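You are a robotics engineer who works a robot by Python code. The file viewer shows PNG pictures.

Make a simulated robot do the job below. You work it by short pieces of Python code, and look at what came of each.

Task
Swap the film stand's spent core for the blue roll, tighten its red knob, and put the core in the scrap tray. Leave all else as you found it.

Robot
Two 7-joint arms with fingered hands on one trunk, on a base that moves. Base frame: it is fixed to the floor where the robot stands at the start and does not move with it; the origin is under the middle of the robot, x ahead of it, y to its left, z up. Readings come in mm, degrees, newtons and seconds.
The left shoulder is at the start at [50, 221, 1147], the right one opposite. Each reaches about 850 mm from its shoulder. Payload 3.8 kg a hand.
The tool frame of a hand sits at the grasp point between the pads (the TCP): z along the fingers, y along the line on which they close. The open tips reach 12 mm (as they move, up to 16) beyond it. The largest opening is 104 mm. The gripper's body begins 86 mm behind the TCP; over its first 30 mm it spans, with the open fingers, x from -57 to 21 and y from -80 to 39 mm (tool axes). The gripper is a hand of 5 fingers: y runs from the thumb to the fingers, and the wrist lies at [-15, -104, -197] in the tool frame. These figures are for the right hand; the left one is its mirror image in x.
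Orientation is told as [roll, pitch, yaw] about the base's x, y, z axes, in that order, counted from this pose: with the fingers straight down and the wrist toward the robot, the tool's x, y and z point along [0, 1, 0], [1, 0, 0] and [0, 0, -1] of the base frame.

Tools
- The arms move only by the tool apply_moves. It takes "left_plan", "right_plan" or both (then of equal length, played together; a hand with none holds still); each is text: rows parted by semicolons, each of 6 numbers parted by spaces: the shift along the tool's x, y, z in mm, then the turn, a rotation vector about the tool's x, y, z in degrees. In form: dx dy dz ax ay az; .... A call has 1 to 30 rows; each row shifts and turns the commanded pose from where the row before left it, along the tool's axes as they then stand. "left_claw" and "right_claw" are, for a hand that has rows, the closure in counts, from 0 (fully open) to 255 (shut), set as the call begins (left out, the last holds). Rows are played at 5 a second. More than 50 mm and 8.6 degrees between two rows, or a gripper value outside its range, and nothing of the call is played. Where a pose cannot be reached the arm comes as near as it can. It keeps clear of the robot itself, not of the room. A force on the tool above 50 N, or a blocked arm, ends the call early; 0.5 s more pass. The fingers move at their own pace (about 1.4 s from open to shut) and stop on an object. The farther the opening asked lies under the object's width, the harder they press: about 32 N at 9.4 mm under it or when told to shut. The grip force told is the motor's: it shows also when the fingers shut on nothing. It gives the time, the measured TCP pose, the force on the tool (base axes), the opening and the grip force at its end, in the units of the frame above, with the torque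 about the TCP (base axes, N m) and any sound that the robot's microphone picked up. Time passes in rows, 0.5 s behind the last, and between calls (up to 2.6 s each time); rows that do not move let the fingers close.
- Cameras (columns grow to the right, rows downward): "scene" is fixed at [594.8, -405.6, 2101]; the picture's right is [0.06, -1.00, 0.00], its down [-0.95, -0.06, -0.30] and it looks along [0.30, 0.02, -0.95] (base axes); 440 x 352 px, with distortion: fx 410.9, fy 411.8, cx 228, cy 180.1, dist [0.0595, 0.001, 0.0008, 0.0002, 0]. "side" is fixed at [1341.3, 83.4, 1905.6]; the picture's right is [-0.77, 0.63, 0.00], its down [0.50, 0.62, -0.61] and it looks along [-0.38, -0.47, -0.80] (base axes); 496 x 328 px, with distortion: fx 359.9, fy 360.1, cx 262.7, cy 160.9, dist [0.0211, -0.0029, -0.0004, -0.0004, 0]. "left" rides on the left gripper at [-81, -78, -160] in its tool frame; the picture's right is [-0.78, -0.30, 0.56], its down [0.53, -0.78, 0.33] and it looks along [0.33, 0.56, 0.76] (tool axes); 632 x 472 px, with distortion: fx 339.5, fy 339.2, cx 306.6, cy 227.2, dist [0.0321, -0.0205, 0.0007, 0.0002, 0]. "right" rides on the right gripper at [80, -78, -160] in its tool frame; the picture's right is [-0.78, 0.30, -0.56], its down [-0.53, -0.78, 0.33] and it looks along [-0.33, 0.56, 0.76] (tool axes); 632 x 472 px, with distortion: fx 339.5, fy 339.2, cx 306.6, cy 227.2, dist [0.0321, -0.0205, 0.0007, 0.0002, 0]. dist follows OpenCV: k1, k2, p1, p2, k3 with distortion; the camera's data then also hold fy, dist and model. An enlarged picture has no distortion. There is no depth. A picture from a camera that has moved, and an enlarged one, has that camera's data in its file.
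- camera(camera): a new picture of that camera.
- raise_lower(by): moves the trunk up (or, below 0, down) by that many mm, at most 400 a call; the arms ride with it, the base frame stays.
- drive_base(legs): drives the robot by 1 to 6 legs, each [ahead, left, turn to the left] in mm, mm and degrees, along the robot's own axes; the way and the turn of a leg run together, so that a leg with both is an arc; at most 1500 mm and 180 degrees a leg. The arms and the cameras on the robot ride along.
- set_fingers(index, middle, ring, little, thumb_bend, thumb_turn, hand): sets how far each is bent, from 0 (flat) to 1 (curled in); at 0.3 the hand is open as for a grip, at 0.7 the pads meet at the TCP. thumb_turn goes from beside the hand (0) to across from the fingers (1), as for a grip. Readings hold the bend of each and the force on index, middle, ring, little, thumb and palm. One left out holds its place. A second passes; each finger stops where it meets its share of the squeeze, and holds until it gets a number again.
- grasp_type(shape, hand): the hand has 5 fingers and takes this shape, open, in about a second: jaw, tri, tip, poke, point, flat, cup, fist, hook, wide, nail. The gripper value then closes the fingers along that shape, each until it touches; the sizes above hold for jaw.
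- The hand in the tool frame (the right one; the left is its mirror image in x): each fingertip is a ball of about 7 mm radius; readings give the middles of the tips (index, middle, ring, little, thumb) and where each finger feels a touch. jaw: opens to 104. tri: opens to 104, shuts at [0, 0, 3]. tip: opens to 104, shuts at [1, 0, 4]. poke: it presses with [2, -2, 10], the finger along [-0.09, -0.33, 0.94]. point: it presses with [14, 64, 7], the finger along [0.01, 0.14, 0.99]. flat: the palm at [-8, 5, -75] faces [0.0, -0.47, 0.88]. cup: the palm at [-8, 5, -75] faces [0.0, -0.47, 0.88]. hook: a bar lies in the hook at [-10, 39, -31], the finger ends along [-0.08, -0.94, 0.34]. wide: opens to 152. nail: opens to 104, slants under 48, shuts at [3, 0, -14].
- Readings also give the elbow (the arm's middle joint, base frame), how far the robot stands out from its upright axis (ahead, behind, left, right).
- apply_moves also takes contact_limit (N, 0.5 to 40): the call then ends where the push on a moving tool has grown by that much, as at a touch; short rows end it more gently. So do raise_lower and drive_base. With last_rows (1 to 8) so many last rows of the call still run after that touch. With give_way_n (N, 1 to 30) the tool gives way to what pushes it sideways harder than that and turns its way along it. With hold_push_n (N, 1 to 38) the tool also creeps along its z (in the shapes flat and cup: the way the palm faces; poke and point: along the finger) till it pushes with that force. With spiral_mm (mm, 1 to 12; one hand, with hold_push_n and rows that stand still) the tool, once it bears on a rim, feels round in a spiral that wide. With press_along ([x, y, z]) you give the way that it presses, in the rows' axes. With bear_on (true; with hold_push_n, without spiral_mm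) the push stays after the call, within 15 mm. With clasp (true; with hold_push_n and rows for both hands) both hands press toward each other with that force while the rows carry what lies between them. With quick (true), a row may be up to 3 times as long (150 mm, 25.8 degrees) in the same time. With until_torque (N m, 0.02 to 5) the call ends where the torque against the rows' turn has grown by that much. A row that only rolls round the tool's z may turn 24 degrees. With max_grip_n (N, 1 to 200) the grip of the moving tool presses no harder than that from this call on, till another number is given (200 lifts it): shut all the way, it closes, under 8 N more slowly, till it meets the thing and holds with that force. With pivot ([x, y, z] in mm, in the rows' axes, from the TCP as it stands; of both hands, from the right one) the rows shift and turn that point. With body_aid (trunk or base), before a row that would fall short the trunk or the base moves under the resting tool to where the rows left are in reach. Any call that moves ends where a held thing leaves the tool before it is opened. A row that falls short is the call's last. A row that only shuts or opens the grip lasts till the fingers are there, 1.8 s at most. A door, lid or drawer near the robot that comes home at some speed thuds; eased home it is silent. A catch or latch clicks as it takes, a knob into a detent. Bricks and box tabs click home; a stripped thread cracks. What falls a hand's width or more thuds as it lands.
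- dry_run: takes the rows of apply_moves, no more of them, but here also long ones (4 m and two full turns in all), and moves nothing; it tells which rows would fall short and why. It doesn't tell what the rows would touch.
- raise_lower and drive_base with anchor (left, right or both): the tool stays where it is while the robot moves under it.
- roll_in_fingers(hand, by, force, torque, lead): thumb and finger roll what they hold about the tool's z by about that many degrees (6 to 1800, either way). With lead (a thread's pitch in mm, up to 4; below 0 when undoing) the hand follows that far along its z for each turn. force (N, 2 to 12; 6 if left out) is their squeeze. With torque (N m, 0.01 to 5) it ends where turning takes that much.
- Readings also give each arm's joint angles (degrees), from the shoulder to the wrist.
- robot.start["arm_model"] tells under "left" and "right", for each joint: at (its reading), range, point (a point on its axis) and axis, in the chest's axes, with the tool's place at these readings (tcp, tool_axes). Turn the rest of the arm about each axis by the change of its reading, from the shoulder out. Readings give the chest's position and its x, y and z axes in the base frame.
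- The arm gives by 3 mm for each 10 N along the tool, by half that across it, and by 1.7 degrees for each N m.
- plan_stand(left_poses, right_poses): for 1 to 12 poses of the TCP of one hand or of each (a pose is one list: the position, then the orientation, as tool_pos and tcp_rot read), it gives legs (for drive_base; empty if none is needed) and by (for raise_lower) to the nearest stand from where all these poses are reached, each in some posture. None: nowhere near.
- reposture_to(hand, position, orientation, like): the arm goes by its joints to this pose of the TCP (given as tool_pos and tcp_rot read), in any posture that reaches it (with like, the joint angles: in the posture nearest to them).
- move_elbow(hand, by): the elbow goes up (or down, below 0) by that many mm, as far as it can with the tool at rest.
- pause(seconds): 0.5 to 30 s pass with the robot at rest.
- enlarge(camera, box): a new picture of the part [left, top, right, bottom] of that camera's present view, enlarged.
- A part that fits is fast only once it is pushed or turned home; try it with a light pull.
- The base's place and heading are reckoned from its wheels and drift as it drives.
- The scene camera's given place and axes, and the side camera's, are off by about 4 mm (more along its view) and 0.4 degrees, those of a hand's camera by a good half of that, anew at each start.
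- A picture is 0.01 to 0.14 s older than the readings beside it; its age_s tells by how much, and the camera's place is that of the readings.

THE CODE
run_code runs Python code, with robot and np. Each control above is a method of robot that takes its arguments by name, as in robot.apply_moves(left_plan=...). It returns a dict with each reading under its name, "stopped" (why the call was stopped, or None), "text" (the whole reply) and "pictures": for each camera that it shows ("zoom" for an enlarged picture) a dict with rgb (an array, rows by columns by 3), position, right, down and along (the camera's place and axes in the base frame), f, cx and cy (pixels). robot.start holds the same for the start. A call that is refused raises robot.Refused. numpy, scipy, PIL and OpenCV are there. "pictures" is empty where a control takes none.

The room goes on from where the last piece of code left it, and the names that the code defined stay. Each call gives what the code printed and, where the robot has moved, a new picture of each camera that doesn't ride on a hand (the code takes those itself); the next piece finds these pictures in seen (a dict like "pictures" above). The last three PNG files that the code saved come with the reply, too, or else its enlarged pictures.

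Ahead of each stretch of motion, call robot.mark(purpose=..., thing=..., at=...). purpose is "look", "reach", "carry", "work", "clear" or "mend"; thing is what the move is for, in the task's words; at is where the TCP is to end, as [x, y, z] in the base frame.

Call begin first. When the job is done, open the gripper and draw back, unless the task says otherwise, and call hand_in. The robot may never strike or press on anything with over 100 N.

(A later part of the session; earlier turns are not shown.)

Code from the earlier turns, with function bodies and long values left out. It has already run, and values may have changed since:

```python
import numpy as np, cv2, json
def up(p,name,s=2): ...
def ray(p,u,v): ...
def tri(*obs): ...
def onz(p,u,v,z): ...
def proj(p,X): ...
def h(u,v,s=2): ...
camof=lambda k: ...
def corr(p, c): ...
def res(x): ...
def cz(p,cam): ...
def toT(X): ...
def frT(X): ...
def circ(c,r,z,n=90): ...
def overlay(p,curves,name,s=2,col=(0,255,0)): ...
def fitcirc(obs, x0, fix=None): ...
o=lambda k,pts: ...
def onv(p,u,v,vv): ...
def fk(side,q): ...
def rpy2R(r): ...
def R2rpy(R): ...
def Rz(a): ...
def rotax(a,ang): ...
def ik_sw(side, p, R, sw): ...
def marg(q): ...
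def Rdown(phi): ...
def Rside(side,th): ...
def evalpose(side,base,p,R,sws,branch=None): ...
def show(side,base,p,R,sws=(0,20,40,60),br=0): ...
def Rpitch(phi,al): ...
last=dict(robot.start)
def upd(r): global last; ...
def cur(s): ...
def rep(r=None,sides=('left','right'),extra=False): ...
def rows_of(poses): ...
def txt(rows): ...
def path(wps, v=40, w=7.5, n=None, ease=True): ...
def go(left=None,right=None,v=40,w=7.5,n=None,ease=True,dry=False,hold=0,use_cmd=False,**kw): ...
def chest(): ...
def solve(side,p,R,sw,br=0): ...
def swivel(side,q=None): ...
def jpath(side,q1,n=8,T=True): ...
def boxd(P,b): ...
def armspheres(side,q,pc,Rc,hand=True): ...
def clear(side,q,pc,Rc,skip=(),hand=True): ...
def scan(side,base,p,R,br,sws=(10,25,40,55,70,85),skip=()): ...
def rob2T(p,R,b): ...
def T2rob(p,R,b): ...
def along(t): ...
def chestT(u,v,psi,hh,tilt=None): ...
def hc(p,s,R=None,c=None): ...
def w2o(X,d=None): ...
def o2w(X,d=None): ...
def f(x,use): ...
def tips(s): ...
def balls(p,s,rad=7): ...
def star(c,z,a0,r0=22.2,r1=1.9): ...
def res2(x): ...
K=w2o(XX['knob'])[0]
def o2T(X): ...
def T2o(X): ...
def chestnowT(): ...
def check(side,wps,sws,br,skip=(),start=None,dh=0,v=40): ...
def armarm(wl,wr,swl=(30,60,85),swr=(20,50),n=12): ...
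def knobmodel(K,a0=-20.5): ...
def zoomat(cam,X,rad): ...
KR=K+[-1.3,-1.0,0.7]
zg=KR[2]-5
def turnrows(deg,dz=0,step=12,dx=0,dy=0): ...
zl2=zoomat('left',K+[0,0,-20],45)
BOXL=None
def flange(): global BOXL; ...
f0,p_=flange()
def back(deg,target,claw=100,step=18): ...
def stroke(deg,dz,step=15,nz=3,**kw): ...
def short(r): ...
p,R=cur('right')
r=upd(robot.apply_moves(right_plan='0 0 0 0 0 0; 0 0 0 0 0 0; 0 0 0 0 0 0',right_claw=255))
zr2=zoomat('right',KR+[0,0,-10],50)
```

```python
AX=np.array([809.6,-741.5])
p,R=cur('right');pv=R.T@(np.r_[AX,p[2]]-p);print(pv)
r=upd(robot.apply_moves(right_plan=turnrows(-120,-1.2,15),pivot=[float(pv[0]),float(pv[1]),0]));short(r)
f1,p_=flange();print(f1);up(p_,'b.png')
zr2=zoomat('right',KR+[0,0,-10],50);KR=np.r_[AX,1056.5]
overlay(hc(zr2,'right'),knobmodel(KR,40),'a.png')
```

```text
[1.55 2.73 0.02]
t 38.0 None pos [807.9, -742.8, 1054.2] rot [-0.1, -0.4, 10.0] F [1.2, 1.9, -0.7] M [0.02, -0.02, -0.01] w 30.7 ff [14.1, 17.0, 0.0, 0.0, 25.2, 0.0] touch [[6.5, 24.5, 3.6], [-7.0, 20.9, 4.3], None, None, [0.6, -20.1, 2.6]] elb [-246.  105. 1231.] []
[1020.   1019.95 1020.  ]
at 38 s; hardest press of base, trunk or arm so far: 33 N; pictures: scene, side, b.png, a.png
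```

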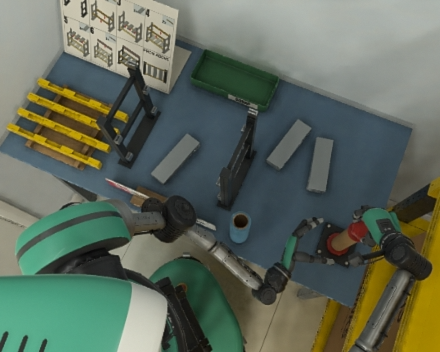

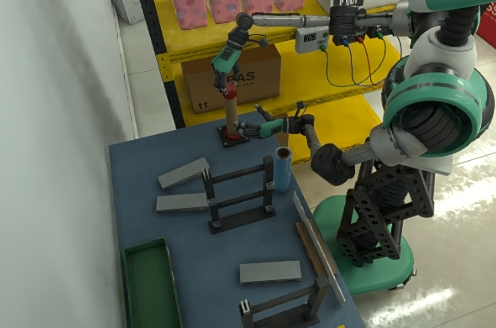

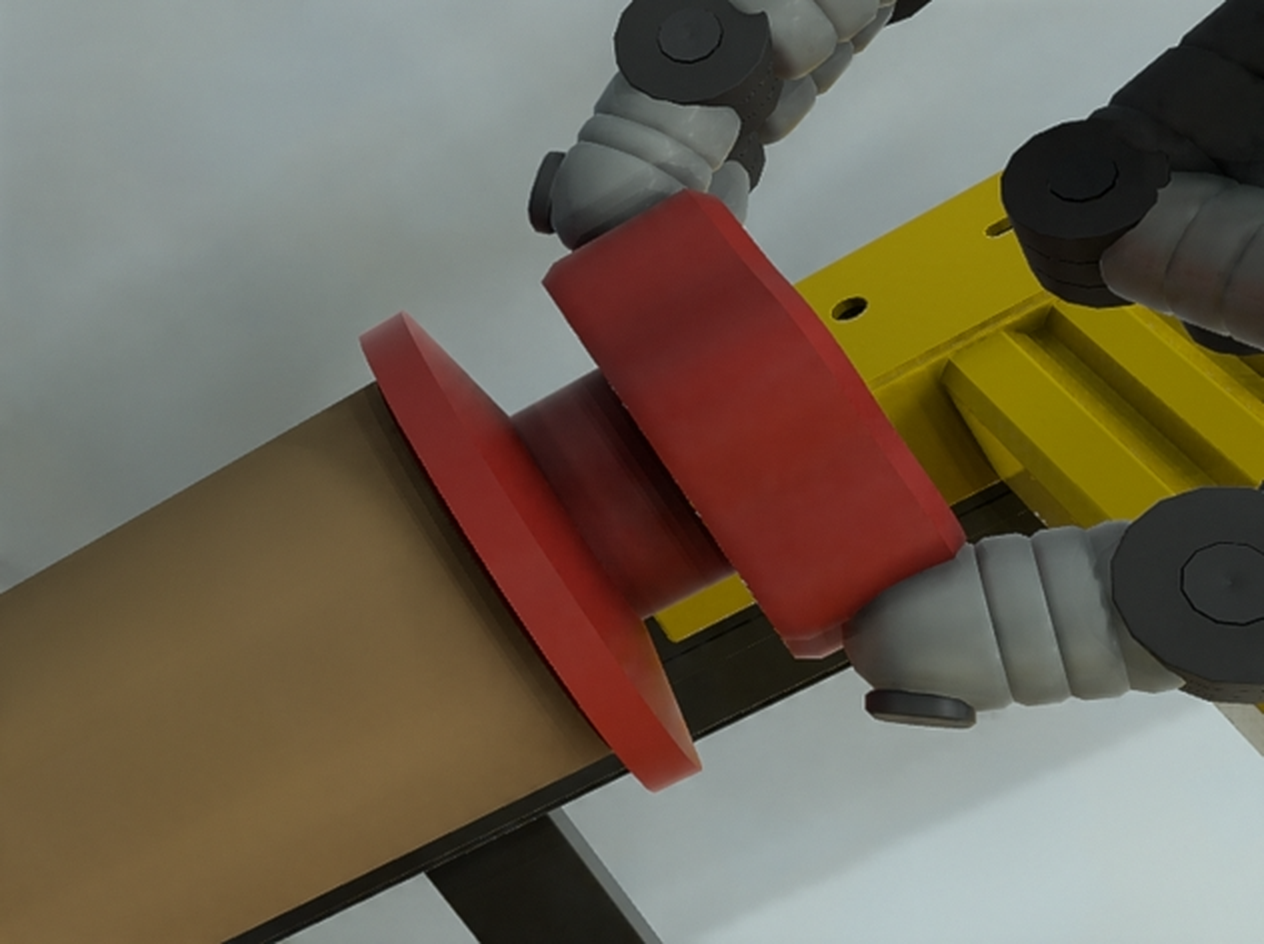

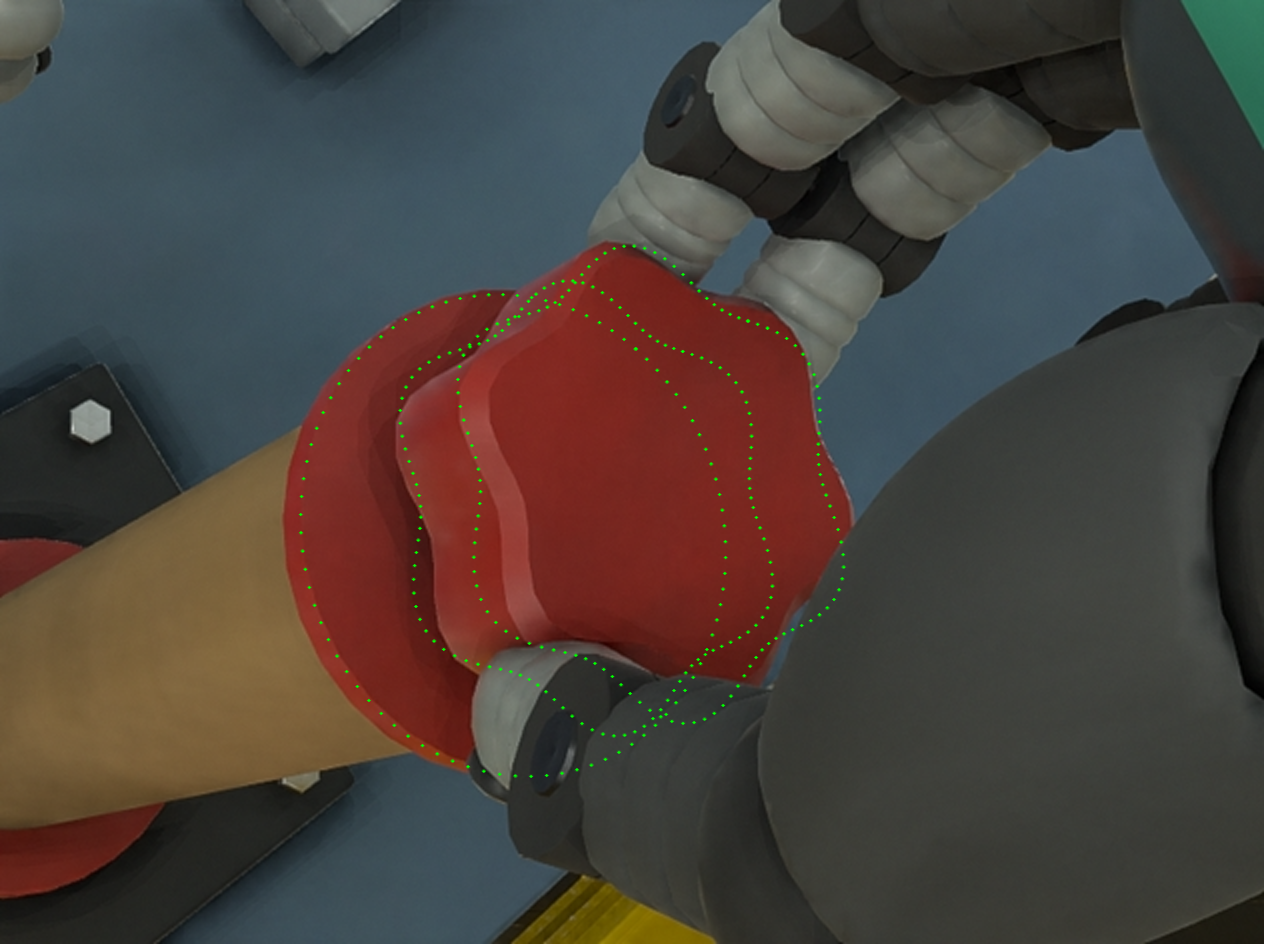

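```python
def rowsturn(angs,d=(0,0,0),skip=0):
    angs=np.array(angs,float);wt=np.abs(angs).copy();wt[:skip]=0;wt/=wt.sum();rows=[];a=0
    for an,w_ in zip(angs,wt):
        rows.append([*(Rz(-a)@np.array(d)*w_),0,0,an]);a+=an
    return txt(rows)
def prof(deg,lead,step):
    rest=abs(deg)-sum(lead);n=int(np.ceil(rest/step+1));wt=np.ones(n);wt[0]=wt[-1]=.5
    return np.sign(deg)*np.r_[lead,wt/wt.sum()*rest]
def back(yaw,target,claw=100):
    p,R=cur('right');d=R.T@(np.array(target)-p);deg=last['right_tcp_rot'][2]-yaw
    return upd(robot.apply_moves(right_plan=rowsturn(prof(deg,[.5,2],19),d,2),right_claw=claw))
def stroke(yaw,dz,step=17,**kw):
    deg=last['right_tcp_rot'][2]-yaw
    return upd(robot.apply_moves(right_plan=rowsturn(prof(deg,[.3,.3,1],step),(0,0,dz),3),right_claw=255,**kw))
turned=180;fl=[f1.mean()]
for i in range(3):
    r=back(-110.5,[*AX,1052+fl[-1]-1020]);short(r)
    if r['stopped']:break
    r=stroke(9.5,-2.2);short(r);turned+=120
    f,p_=flange();fl.append(f.mean());print('turned',turned,'flange',f)
    if r['stopped'] or fl[-1]-fl[-2]>1.0:break
up(p_,'b.png')
```

```text
t 40.6 None pos [808.6, -742.4, 1052.2] rot [0.1, -0.4, -110.9] F [0.2, -0.2, 0.0] M [0.0, 0.02, -0.02] w 63.3 ff [0.2, 0.1, 0.0, 0.0, 0.0, 0.0] touch None elb [-188.  177. 1242.] []
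t 43.2 None pos [811.1, -746.0, 1052.3] rot [-0.7, -0.5, 9.3] F [5.3, -4.6, -1.3] M [-0.04, -0.08, -0.03] w 27.5 ff [18.3, 18.2, 0.0, 0.0, 27.8, 0.0] touch [[10.2, 19.0, 3.9], [-5.0, 19.6, 6.7], None, None, [-0.5, -20.1, 1.8]] elb [-250.   99. 1244.] []
turned 300 flange [1021.7 1021.8 1021.8]
at 43 s; hardest press of base, trunk or arm so far: 33 N; pictures: scene, side, b.png
```

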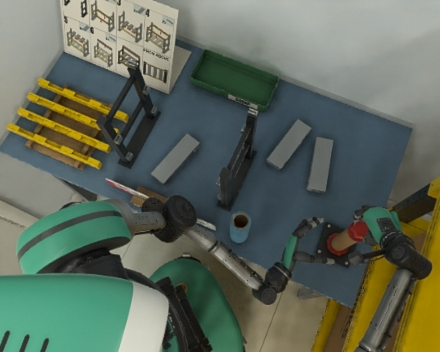

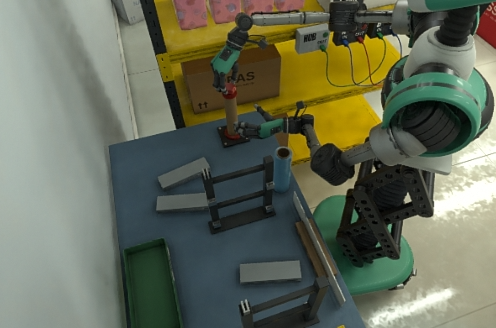

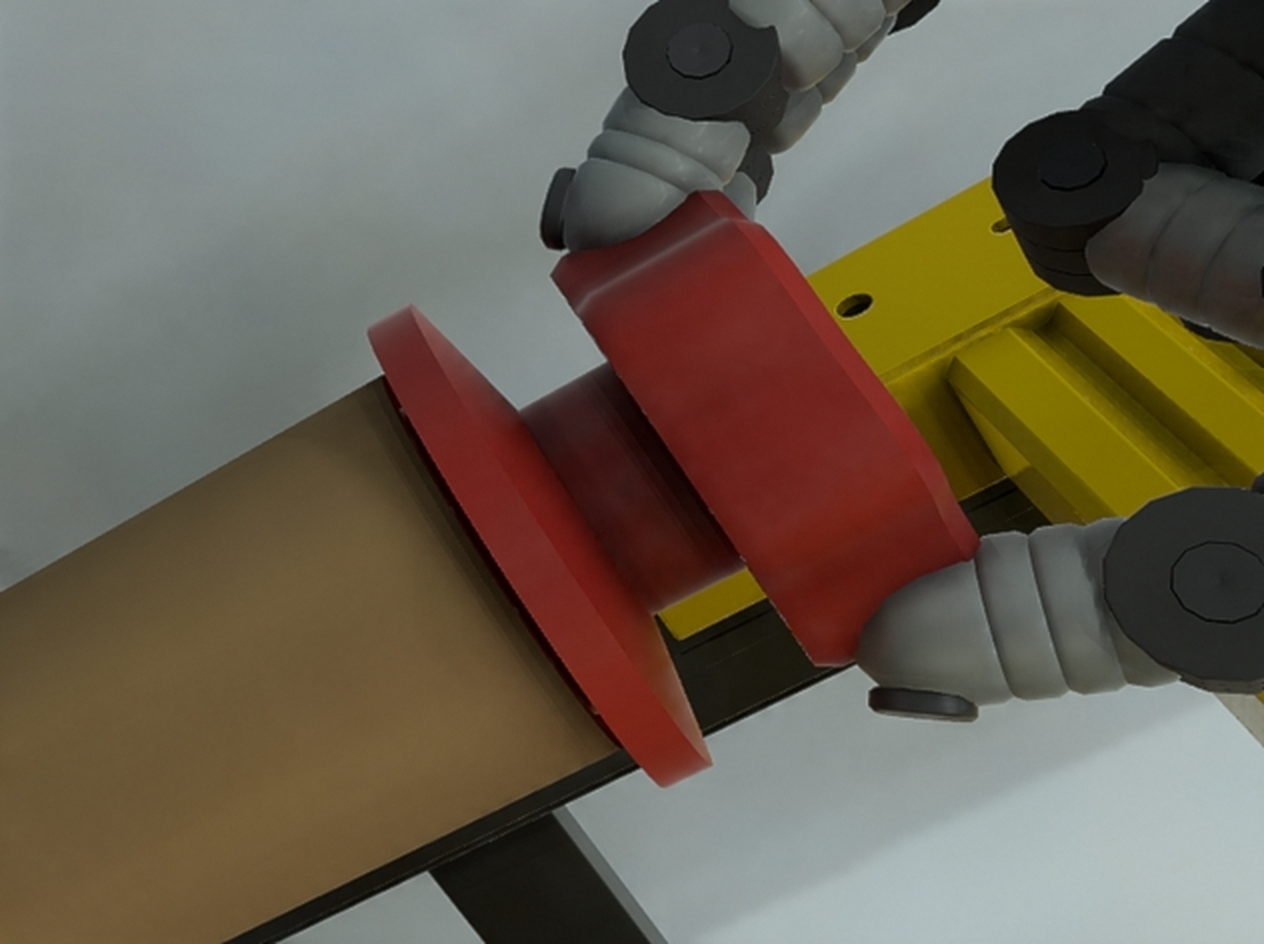

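```python
print(last['robot x, y, heading'],last['chest position'],last['left_tool_pos'],last['left_tcp_rot'])
def gap():
    p=robot.enlarge(camera='left',box=BOXL)['pictures']['zoom'];im=p['rgb'].astype(float)
    c=K[:2]+np.array([-4.5,-1.5]);d=p['position'][:2]-c;a0=np.arctan2(d[1],d[0]);out=[]
    from scipy.ndimage import map_coordinates
    for da in (-0.4,0,0.4):
        zs=np.arange(1010,1045,0.05);X=np.c_[np.full(len(zs),c[0]+26.8*np.cos(a0+da)),np.full(len(zs),c[1]+26.8*np.sin(a0+da)),zs]
        uv=proj(p,X);col=np.stack([map_coordinates(im[...,k],[uv[:,1],uv[:,0]],order=1) for k in range(3)],1)
        red=(col[:,0]>1.9*col[:,1])&(col[:,0]>60);red=np.convolve(red,np.ones(20),'valid')>=20
        zf=zs[np.argmax(red)];brown=(col[:,1]>22)&(col[:,0]<1.7*col[:,1])&(col[:,1]>1.25*col[:,2])
        zc=zs[np.argmin(brown)];out.append((round(zc,2),round(zf,2)))
    return np.array(out),p
g,p_=gap();print(g.tolist())
def stroke(yaw,dz,step=16,**kw):
    deg=last['right_tcp_rot'][2]-yaw
    return upd(robot.apply_moves(right_plan='0 0 0 0 0 0; '+rowsturn(prof(deg,[],step),(0,0,dz),0),right_claw=255,**kw))
r=back(-110.5,[*AX,1053]);short(r)
r=stroke(9.5,-2.5);short(r);turned+=120
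g,p_=gap();print(turned,g.tolist());up(p_,'b.png')
zr2=zoomat('right',KR+[0,0,-10],50)
overlay(hc(zr2,'right'),knobmodel(KR,45),'a.png')
```

```text
[513.0, -208.9, -58.6] [503.7, -184.8, 1329.4] [792.6, -670.3, 957.8] [-89.8, 0.4, 13.9]
[[1020.8, 1021.8], [1020.45, 1021.8], [1020.9, 1021.75]]
t 46.6 None pos [806.6, -738.3, 1054.7] rot [0.3, 0.1, -110.6] F [-0.3, 0.2, 0.3] M [-0.06, 0.02, 0.0] w 62.5 ff [0.0, 0.0, 0.0, 0.0, 0.1, 0.0] touch None elb [-190.  164. 1252.] []
t 50.3 None pos [808.1, -744.1, 1055.4] rot [-0.4, -0.4, 9.7] F [2.0, -9.8, -2.0] M [-0.01, -0.01, -0.03] w 29.8 ff [15.1, 15.4, 0.1, 0.1, 29.5, 0.0] touch [[8.8, 22.2, 4.3], [-6.2, 22.3, 5.7], None, None, [-1.5, -18.3, 2.6]] elb [-251.   93. 1243.] []
420 [[1020.35, 1021.75], [1020.3, 1021.8], [1020.5, 1021.8]]
at 50 s; hardest press of base, trunk or arm so far: 33 N; pictures: scene, side, b.png, a.png
```

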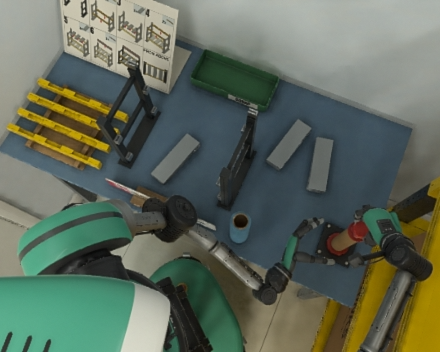

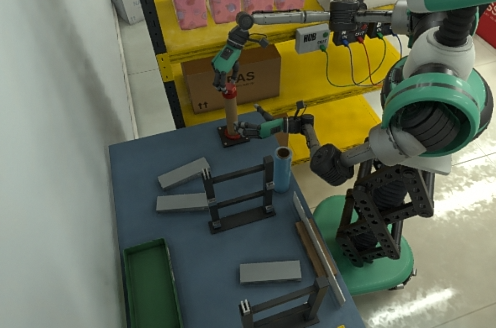

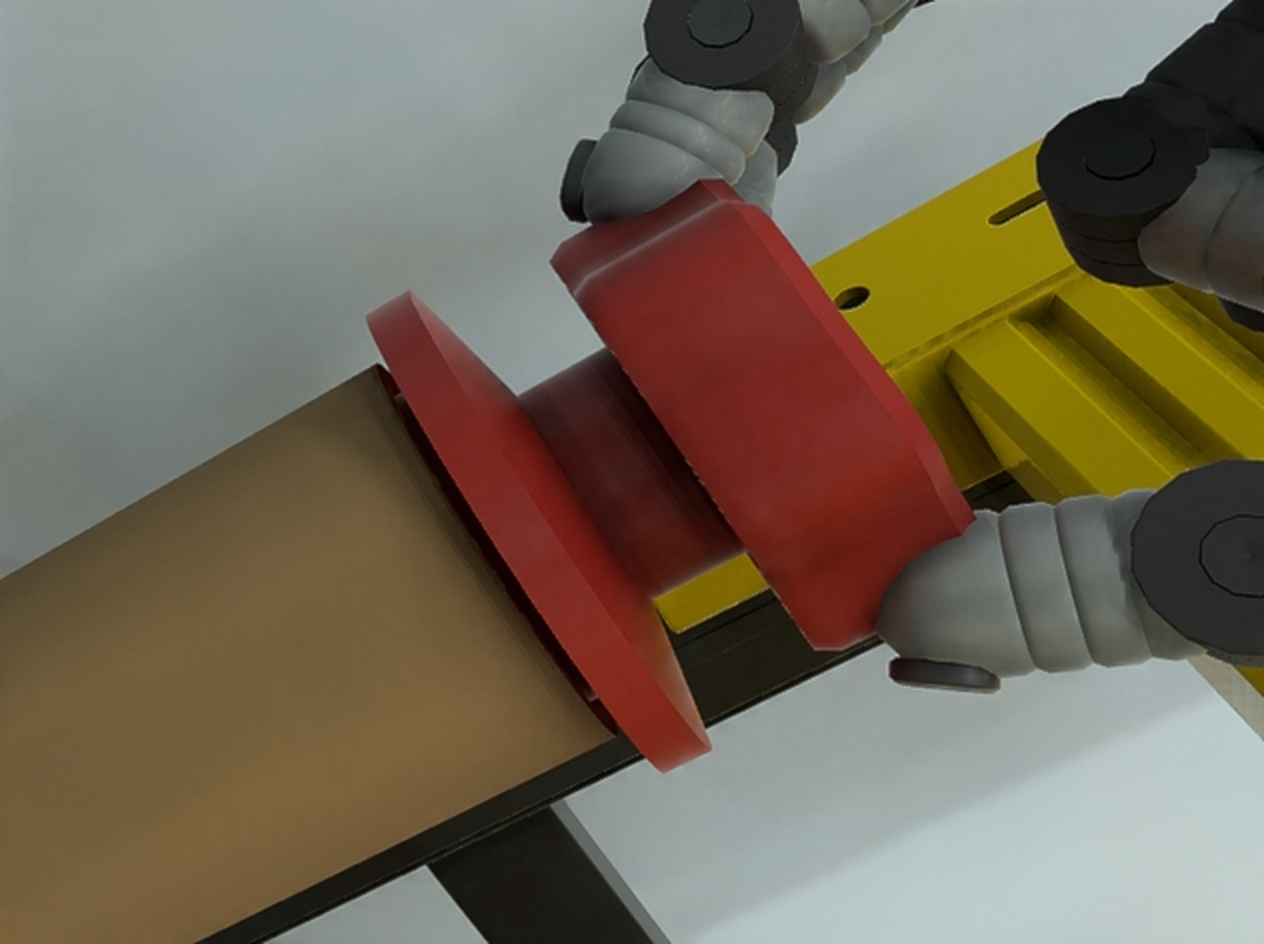

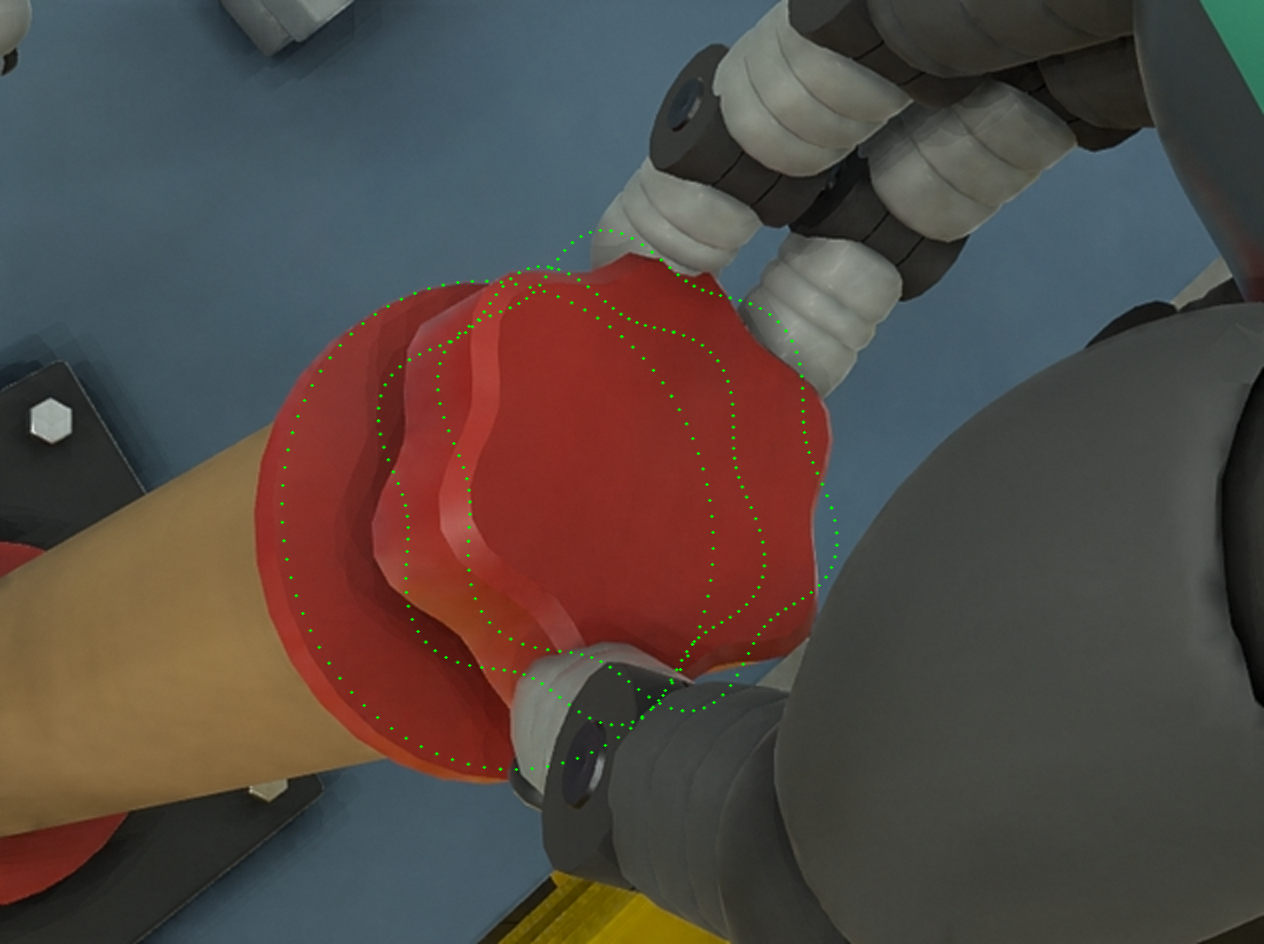

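```python
cmdR=[np.array([806.6,-738.3,1057.2]),9.7]
AX=np.array([809.8,-742.2])
def back(yaw,target,claw=100):
    p,y0=cmdR;d=Rdown(y0).T@(np.array(target)-p)
    r=upd(robot.apply_moves(right_plan=rowsturn(prof(y0-yaw,[.5,2],20),d,2),right_claw=claw))
    cmdR[0]=np.array(target,float);cmdR[1]=yaw
    e=cur('right')[0]-cmdR[0];cmdR[0]=cmdR[0]+0.6*e;cmdR[1]+=0.5*(last['right_tcp_rot'][2]-yaw)
    return r
def stroke(yaw,dz,step=17,**kw):
    r=upd(robot.apply_moves(right_plan='0 0 0 0 0 0; '+rowsturn(prof(cmdR[1]-yaw,[],step),(0,0,dz),0),right_claw=255,**kw))
    cmdR[0]=cmdR[0]+[0,0,-dz];cmdR[1]=yaw
    return r
zg=1053.0;lastgap=1.4
for i in range(3):
    r=back(-113,[*AX,zg]);short(r)
    if r['stopped']:break
    r=stroke(19,-3.5);short(r);turned+=132;zg+=0.5
    g,p_=gap();gp=(g[:,1]-g[:,0]).mean();print('turned',turned,'gap',round(gp,2),'cmd',cmdR[0].round(1))
    if r['stopped'] or gp-lastgap>1.4:break
    lastgap=gp
up(p_,'b.png')
```

```text
t 54.7 None pos [808.6, -742.5, 1052.5] rot [0.2, 0.0, -113.1] F [-0.8, 0.0, 0.0] M [0.02, 0.02, -0.03] w 65.7 ff [0.1, 0.0, 0.0, 0.1, 0.1, 0.0] touch None elb [-178.  175. 1259.] []
t 58.2 None pos [811.3, -742.1, 1053.3] rot [-0.3, -0.2, 19.0] F [0.8, 0.9, -3.5] M [-0.01, 0.04, -0.04] w 28.6 ff [16.9, 13.0, 0.0, 0.0, 28.7, 0.1] touch [[9.9, 18.4, 4.2], [-5.6, 20.8, 5.3], None, None, [2.7, -22.3, 2.3]] elb [-229.  111. 1263.] []
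turned 552 gap 1.88 cmd [ 809.1 -742.4 1056.2]
t 61.5 None pos [811.4, -741.3, 1053.0] rot [0.3, -0.4, -112.9] F [-1.1, -0.1, 0.0] M [0.0, 0.02, -0.01] w 64.5 ff [0.0, 0.0, 0.0, 0.0, 0.1, 0.0] touch None elb [-180.  174. 1271.] []
t 64.8 None pos [811.2, -741.3, 1053.8] rot [-0.3, -0.1, 19.0] F [-2.4, 0.4, -4.6] M [0.0, 0.02, -0.02] w 29.6 ff [14.8, 12.7, 0.0, 0.1, 26.8, 0.1] touch [[8.0, 18.8, 3.5], [-6.8, 20.1, 4.5], None, None, [1.9, -22.1, 3.3]] elb [-226.  109. 1266.] []
turned 684 gap 2.38 cmd [ 810.8 -741.7 1056.7]
t 67.9 None pos [809.3, -742.5, 1053.8] rot [0.1, -0.4, -112.9] F [-0.2, -0.2, -0.5] M [0.0, 0.0, 0.0] w 62.8 ff [0.1, 0.0, 0.0, 0.0, 0.0, 0.0] touch None elb [-180.  170. 1275.] []
t 71.2 None pos [809.8, -743.1, 1053.3] rot [0.0, 0.0, 19.1] F [0.1, -2.0, -5.0] M [0.02, -0.01, -0.02] w 30.7 ff [15.1, 14.1, 0.0, 0.0, 26.6, 0.0] touch [[8.2, 18.8, 2.7], [-6.5, 19.7, 5.8], None, None, [1.7, -22.0, 2.0]] elb [-227.  111. 1264.] []
turned 816 gap 2.85 cmd [ 809.5 -742.4 1057.4]
at 71 s; hardest press of base, trunk or arm so far: 33 N; pictures: scene, side, b.png
```

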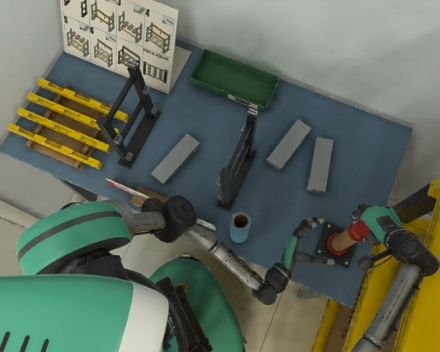

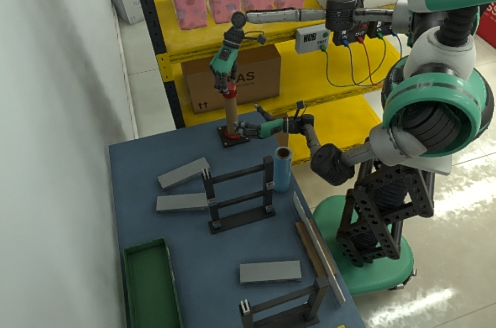

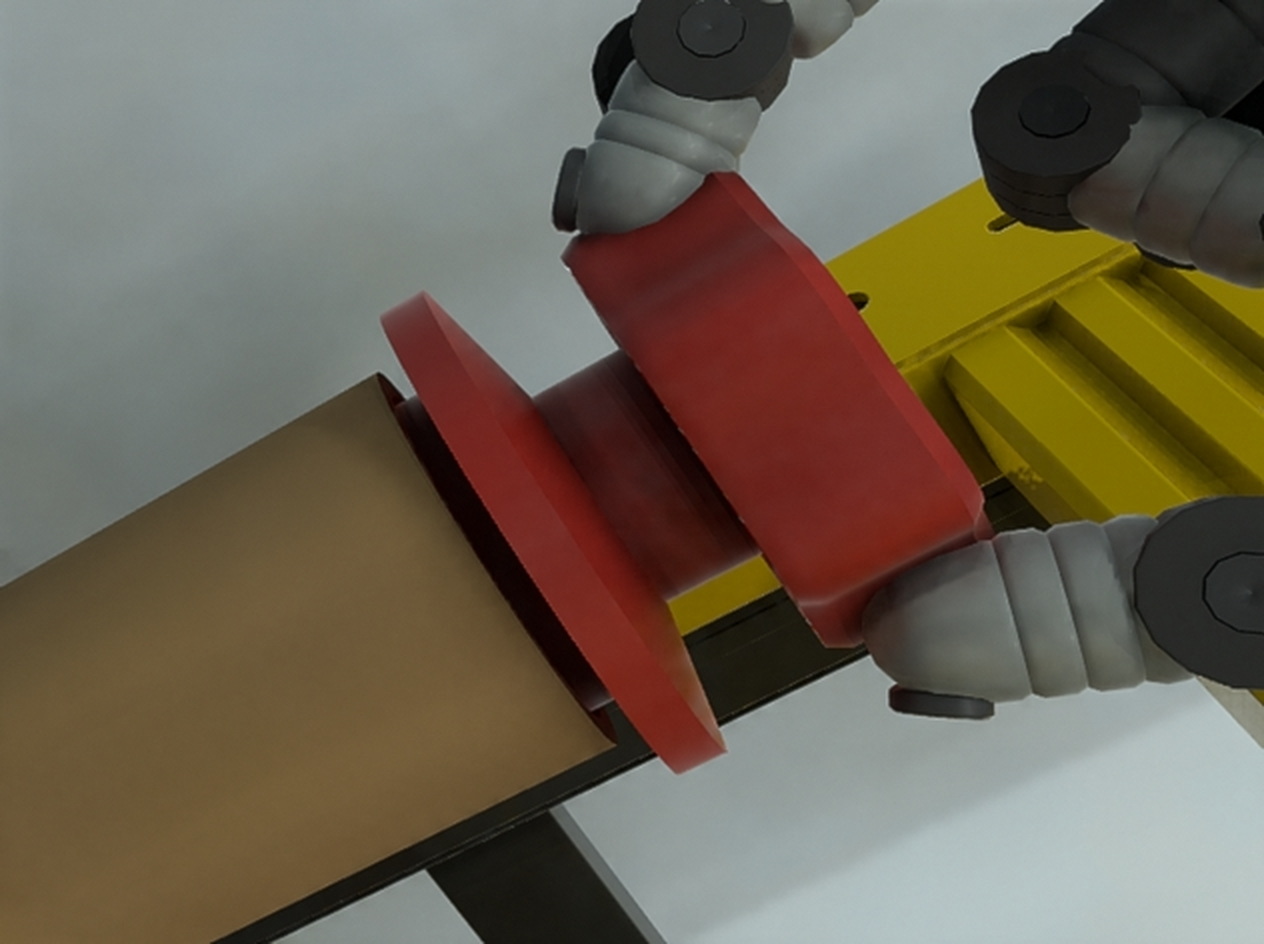

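```python
def cycle(n):
    global turned,zg,lastgap,p_,r
    for i in range(n):
        r=back(-113,[*AX,zg])
        if r['stopped']:short(r);return 'stopped'
        r=stroke(19,-3.5);short(r);turned+=132;zg+=0.5
        g,p_=gap();gp=(g[:,1]-g[:,0]).mean();print('turned',turned,'gap',round(gp,2),'cmd',cmdR[0].round(1))
        if r['stopped'] or gp-lastgap>1.2 or r['right_ft_force'][2]>-1.6: return 'check'
        lastgap=gp
    return 'on'
print(cycle(5));up(p_,'b.png')
```

```text
t 77.8 None pos [809.5, -739.6, 1055.4] rot [-0.1, 0.2, 19.0] F [-2.3, 6.6, -4.8] M [0.01, -0.02, -0.06] w 30.0 ff [15.3, 16.2, 0.0, 0.0, 27.8, 0.0] touch [[6.4, 18.2, 3.1], [-6.8, 20.1, 3.9], None, None, [-0.1, -22.1, 2.7]] elb [-232.  108. 1262.] []
turned 948 gap 3.37 cmd [ 809.6 -742.4 1057. ]
t 84.9 None pos [808.9, -739.0, 1057.1] rot [-0.5, 0.1, 19.0] F [-2.2, 6.5, -4.4] M [0.08, -0.09, -0.05] w 28.1 ff [14.1, 15.2, 0.1, 0.1, 28.9, 0.0] touch [[6.9, 18.8, 4.1], [-8.8, 18.1, 4.0], None, None, [1.3, -22.4, 3.5]] elb [-231.  110. 1263.] []
turned 1080 gap 3.9 cmd [ 810.5 -742.3 1059.6]
t 92.2 None pos [810.8, -740.6, 1056.6] rot [-0.3, 0.1, 18.8] F [-0.5, 5.0, -2.0] M [0.0, -0.07, -0.02] w 28.7 ff [14.4, 17.6, 0.1, 0.0, 29.4, 0.0] touch [[5.8, 21.6, 4.1], [-8.0, 19.1, 3.6], None, None, [1.4, -21.0, 3.1]] elb [-230.  104. 1265.] []
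turned 1212 gap 4.4 cmd [ 809.3 -742.1 1059.7]
t 99.2 None pos [809.6, -740.2, 1055.1] rot [-0.3, 0.2, 19.0] F [-1.3, 3.8, -5.4] M [0.05, -0.03, -0.01] w 28.2 ff [13.1, 17.1, 0.0, 0.0, 29.4, 0.1] touch [[6.6, 19.9, 3.7], [-8.9, 18.8, 3.4], None, None, [1.3, -20.9, 2.4]] elb [-230.  106. 1266.] []
turned 1344 gap 4.87 cmd [ 810.2 -742.7 1058.2]
t 106.3 None pos [809.9, -739.2, 1056.8] rot [0.0, -0.3, 18.8] F [0.7, -0.1, -5.5] M [0.05, -0.04, -0.05] w 28.0 ff [15.9, 15.9, 0.0, 0.0, 30.6, 0.0] touch [[7.8, 19.9, 4.3], [-8.8, 19.2, 3.8], None, None, [1.4, -21.4, 3.0]] elb [-229.  107. 1267.] []
turned 1476 gap 5.43 cmd [ 809.9 -742.5 1060. ]
on
at 106 s; hardest press of base, trunk or arm so far: 33 N; pictures: scene, side, b.png
```

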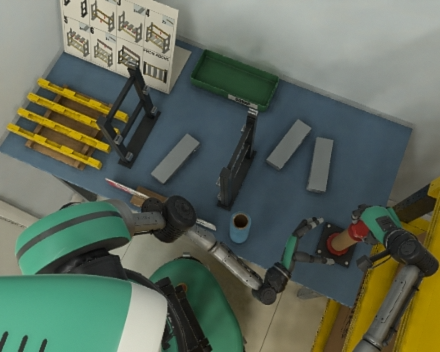

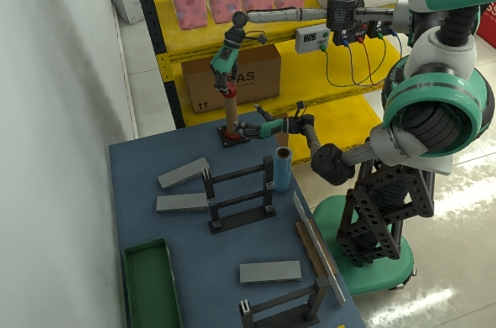

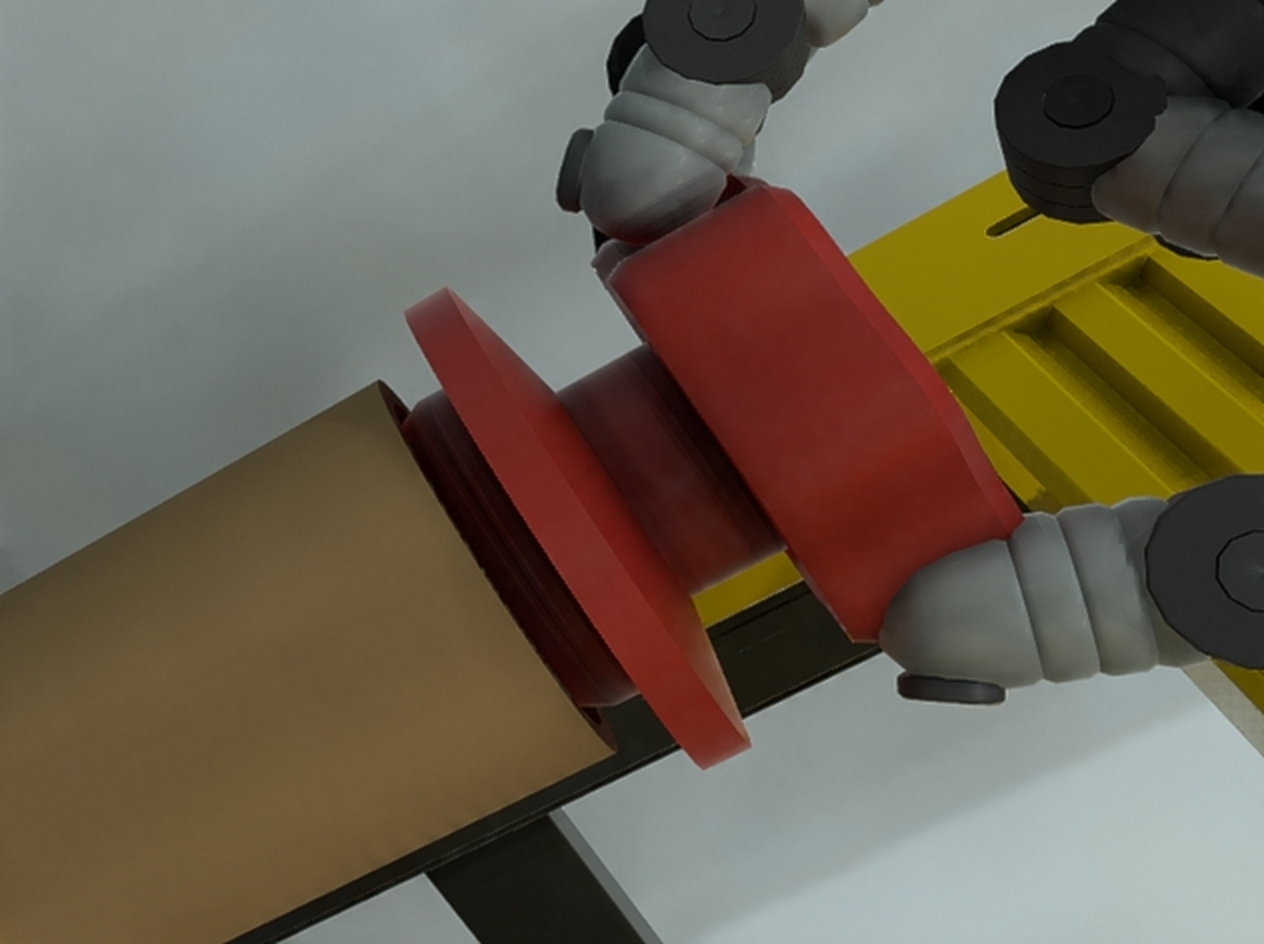

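```python
AX=np.array([809.5,-741.6]);zg+=0.3
print(cycle(5));up(p_,'b.png')
```

```text
t 114.0 None pos [809.6, -741.3, 1060.0] rot [-0.2, -0.1, 18.9] F [-0.9, -1.6, -1.5] M [-0.04, -0.01, -0.01] w 30.0 ff [16.4, 11.5, 0.1, 0.0, 26.6, 0.0] touch [[9.0, 19.9, 3.8], [-7.4, 21.5, 3.8], None, None, [-0.8, -19.5, 2.6]] elb [-232.  106. 1267.] []
turned 1608 gap 6.12 cmd [ 809.4 -740.3 1060.6]
check
at 114 s; hardest press of base, trunk or arm so far: 33 N; pictures: scene, side, b.png
```

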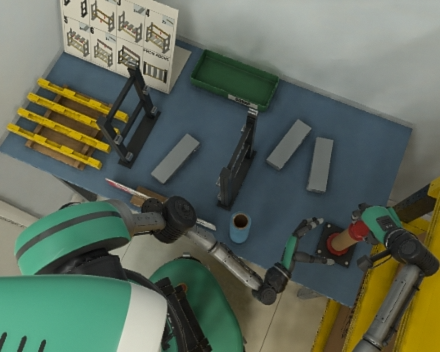

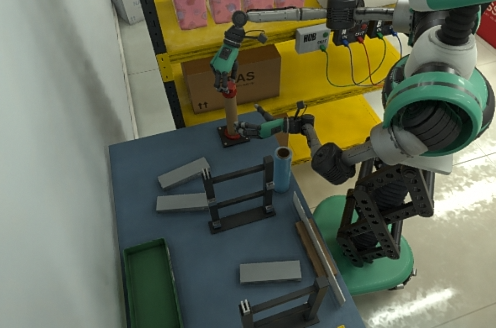

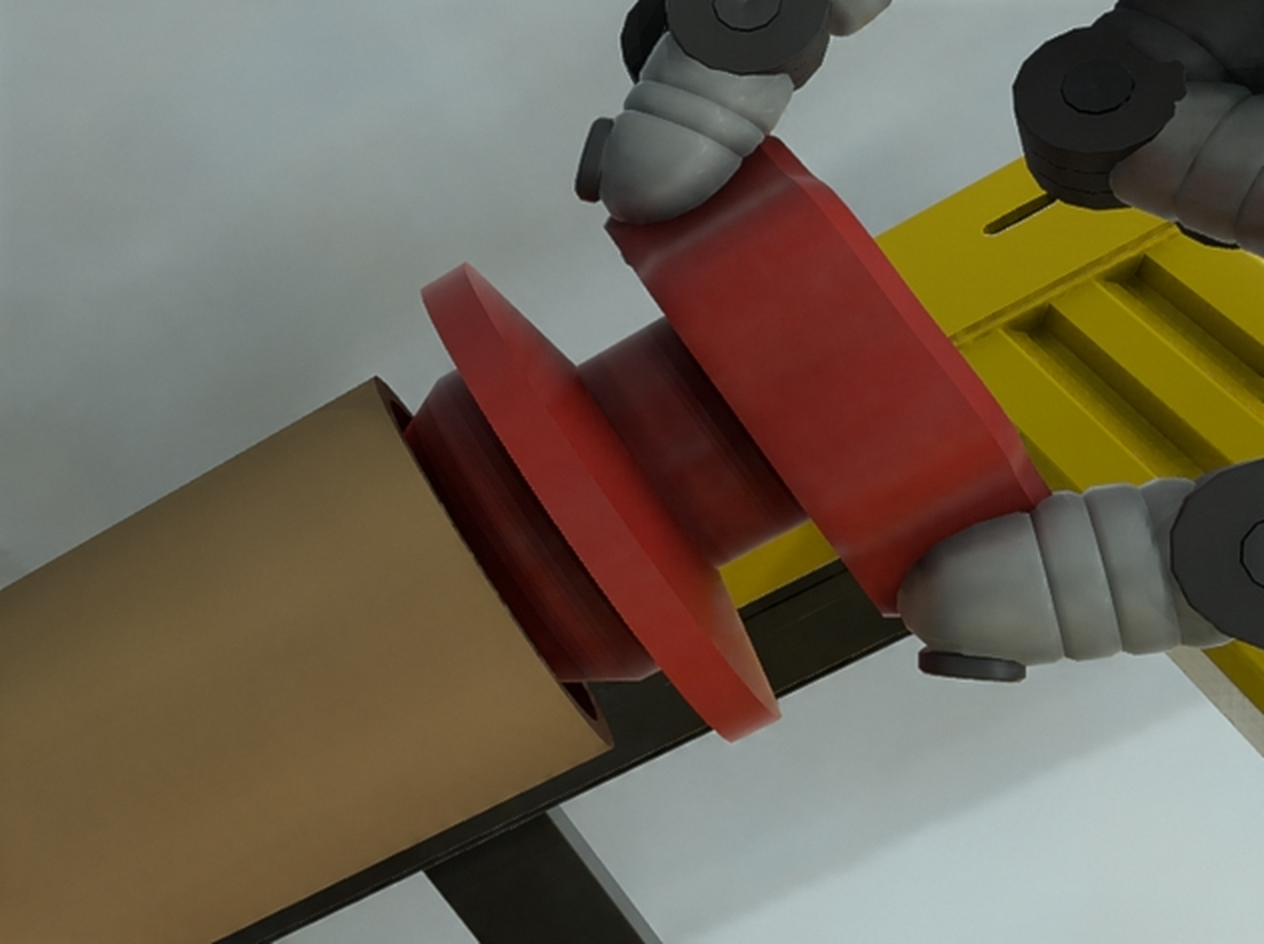

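```python
OFF=dict(pos=cur('right')[0],rot=list(last['right_tcp_rot']),cmd=cmdR[0].copy(),pic=p_,Lpose=cur('left'))
OFF['rpic']=zoomat('right',cur('right')[0]+[0,0,-10],50)
robot.mark(purpose='carry',thing='red knob (lift off)',at=[809.5,-741,1095])
r=upd(robot.apply_moves(right_plan='0 0 -3 0 0 0; 0 0 -5 0 0 0; 0 0 -7 0 0 0; 0 0 -10 0 0 0; 0 0 -10 0 0 0',contact_limit=6));short(r)
zl2=zoomat('left',K+[-4,0,0],65);up(zl2,'a.png')
zs2=zoomat('side',K+[0,0,0],90);up(zs2,'b.png')
zr2=zoomat('right',K+[0,0,0],70);up(zr2,'c.png')
```

```text
t 116.0 None pos [810.2, -740.6, 1094.7] rot [-0.1, -0.1, 18.9] F [-0.6, 0.3, -0.6] M [0.0, -0.02, -0.01] w 30.0 ff [17.8, 13.3, 0.1, 0.0, 28.8, 0.0] touch [[8.9, 18.9, 4.2], [-5.7, 21.6, 4.7], None, None, [-0.3, -20.0, 2.2]] elb [-230.  103. 1281.] []
at 116 s; hardest press of base, trunk or arm so far: 33 N; pictures: scene, side, a.png, b.png, c.png
```

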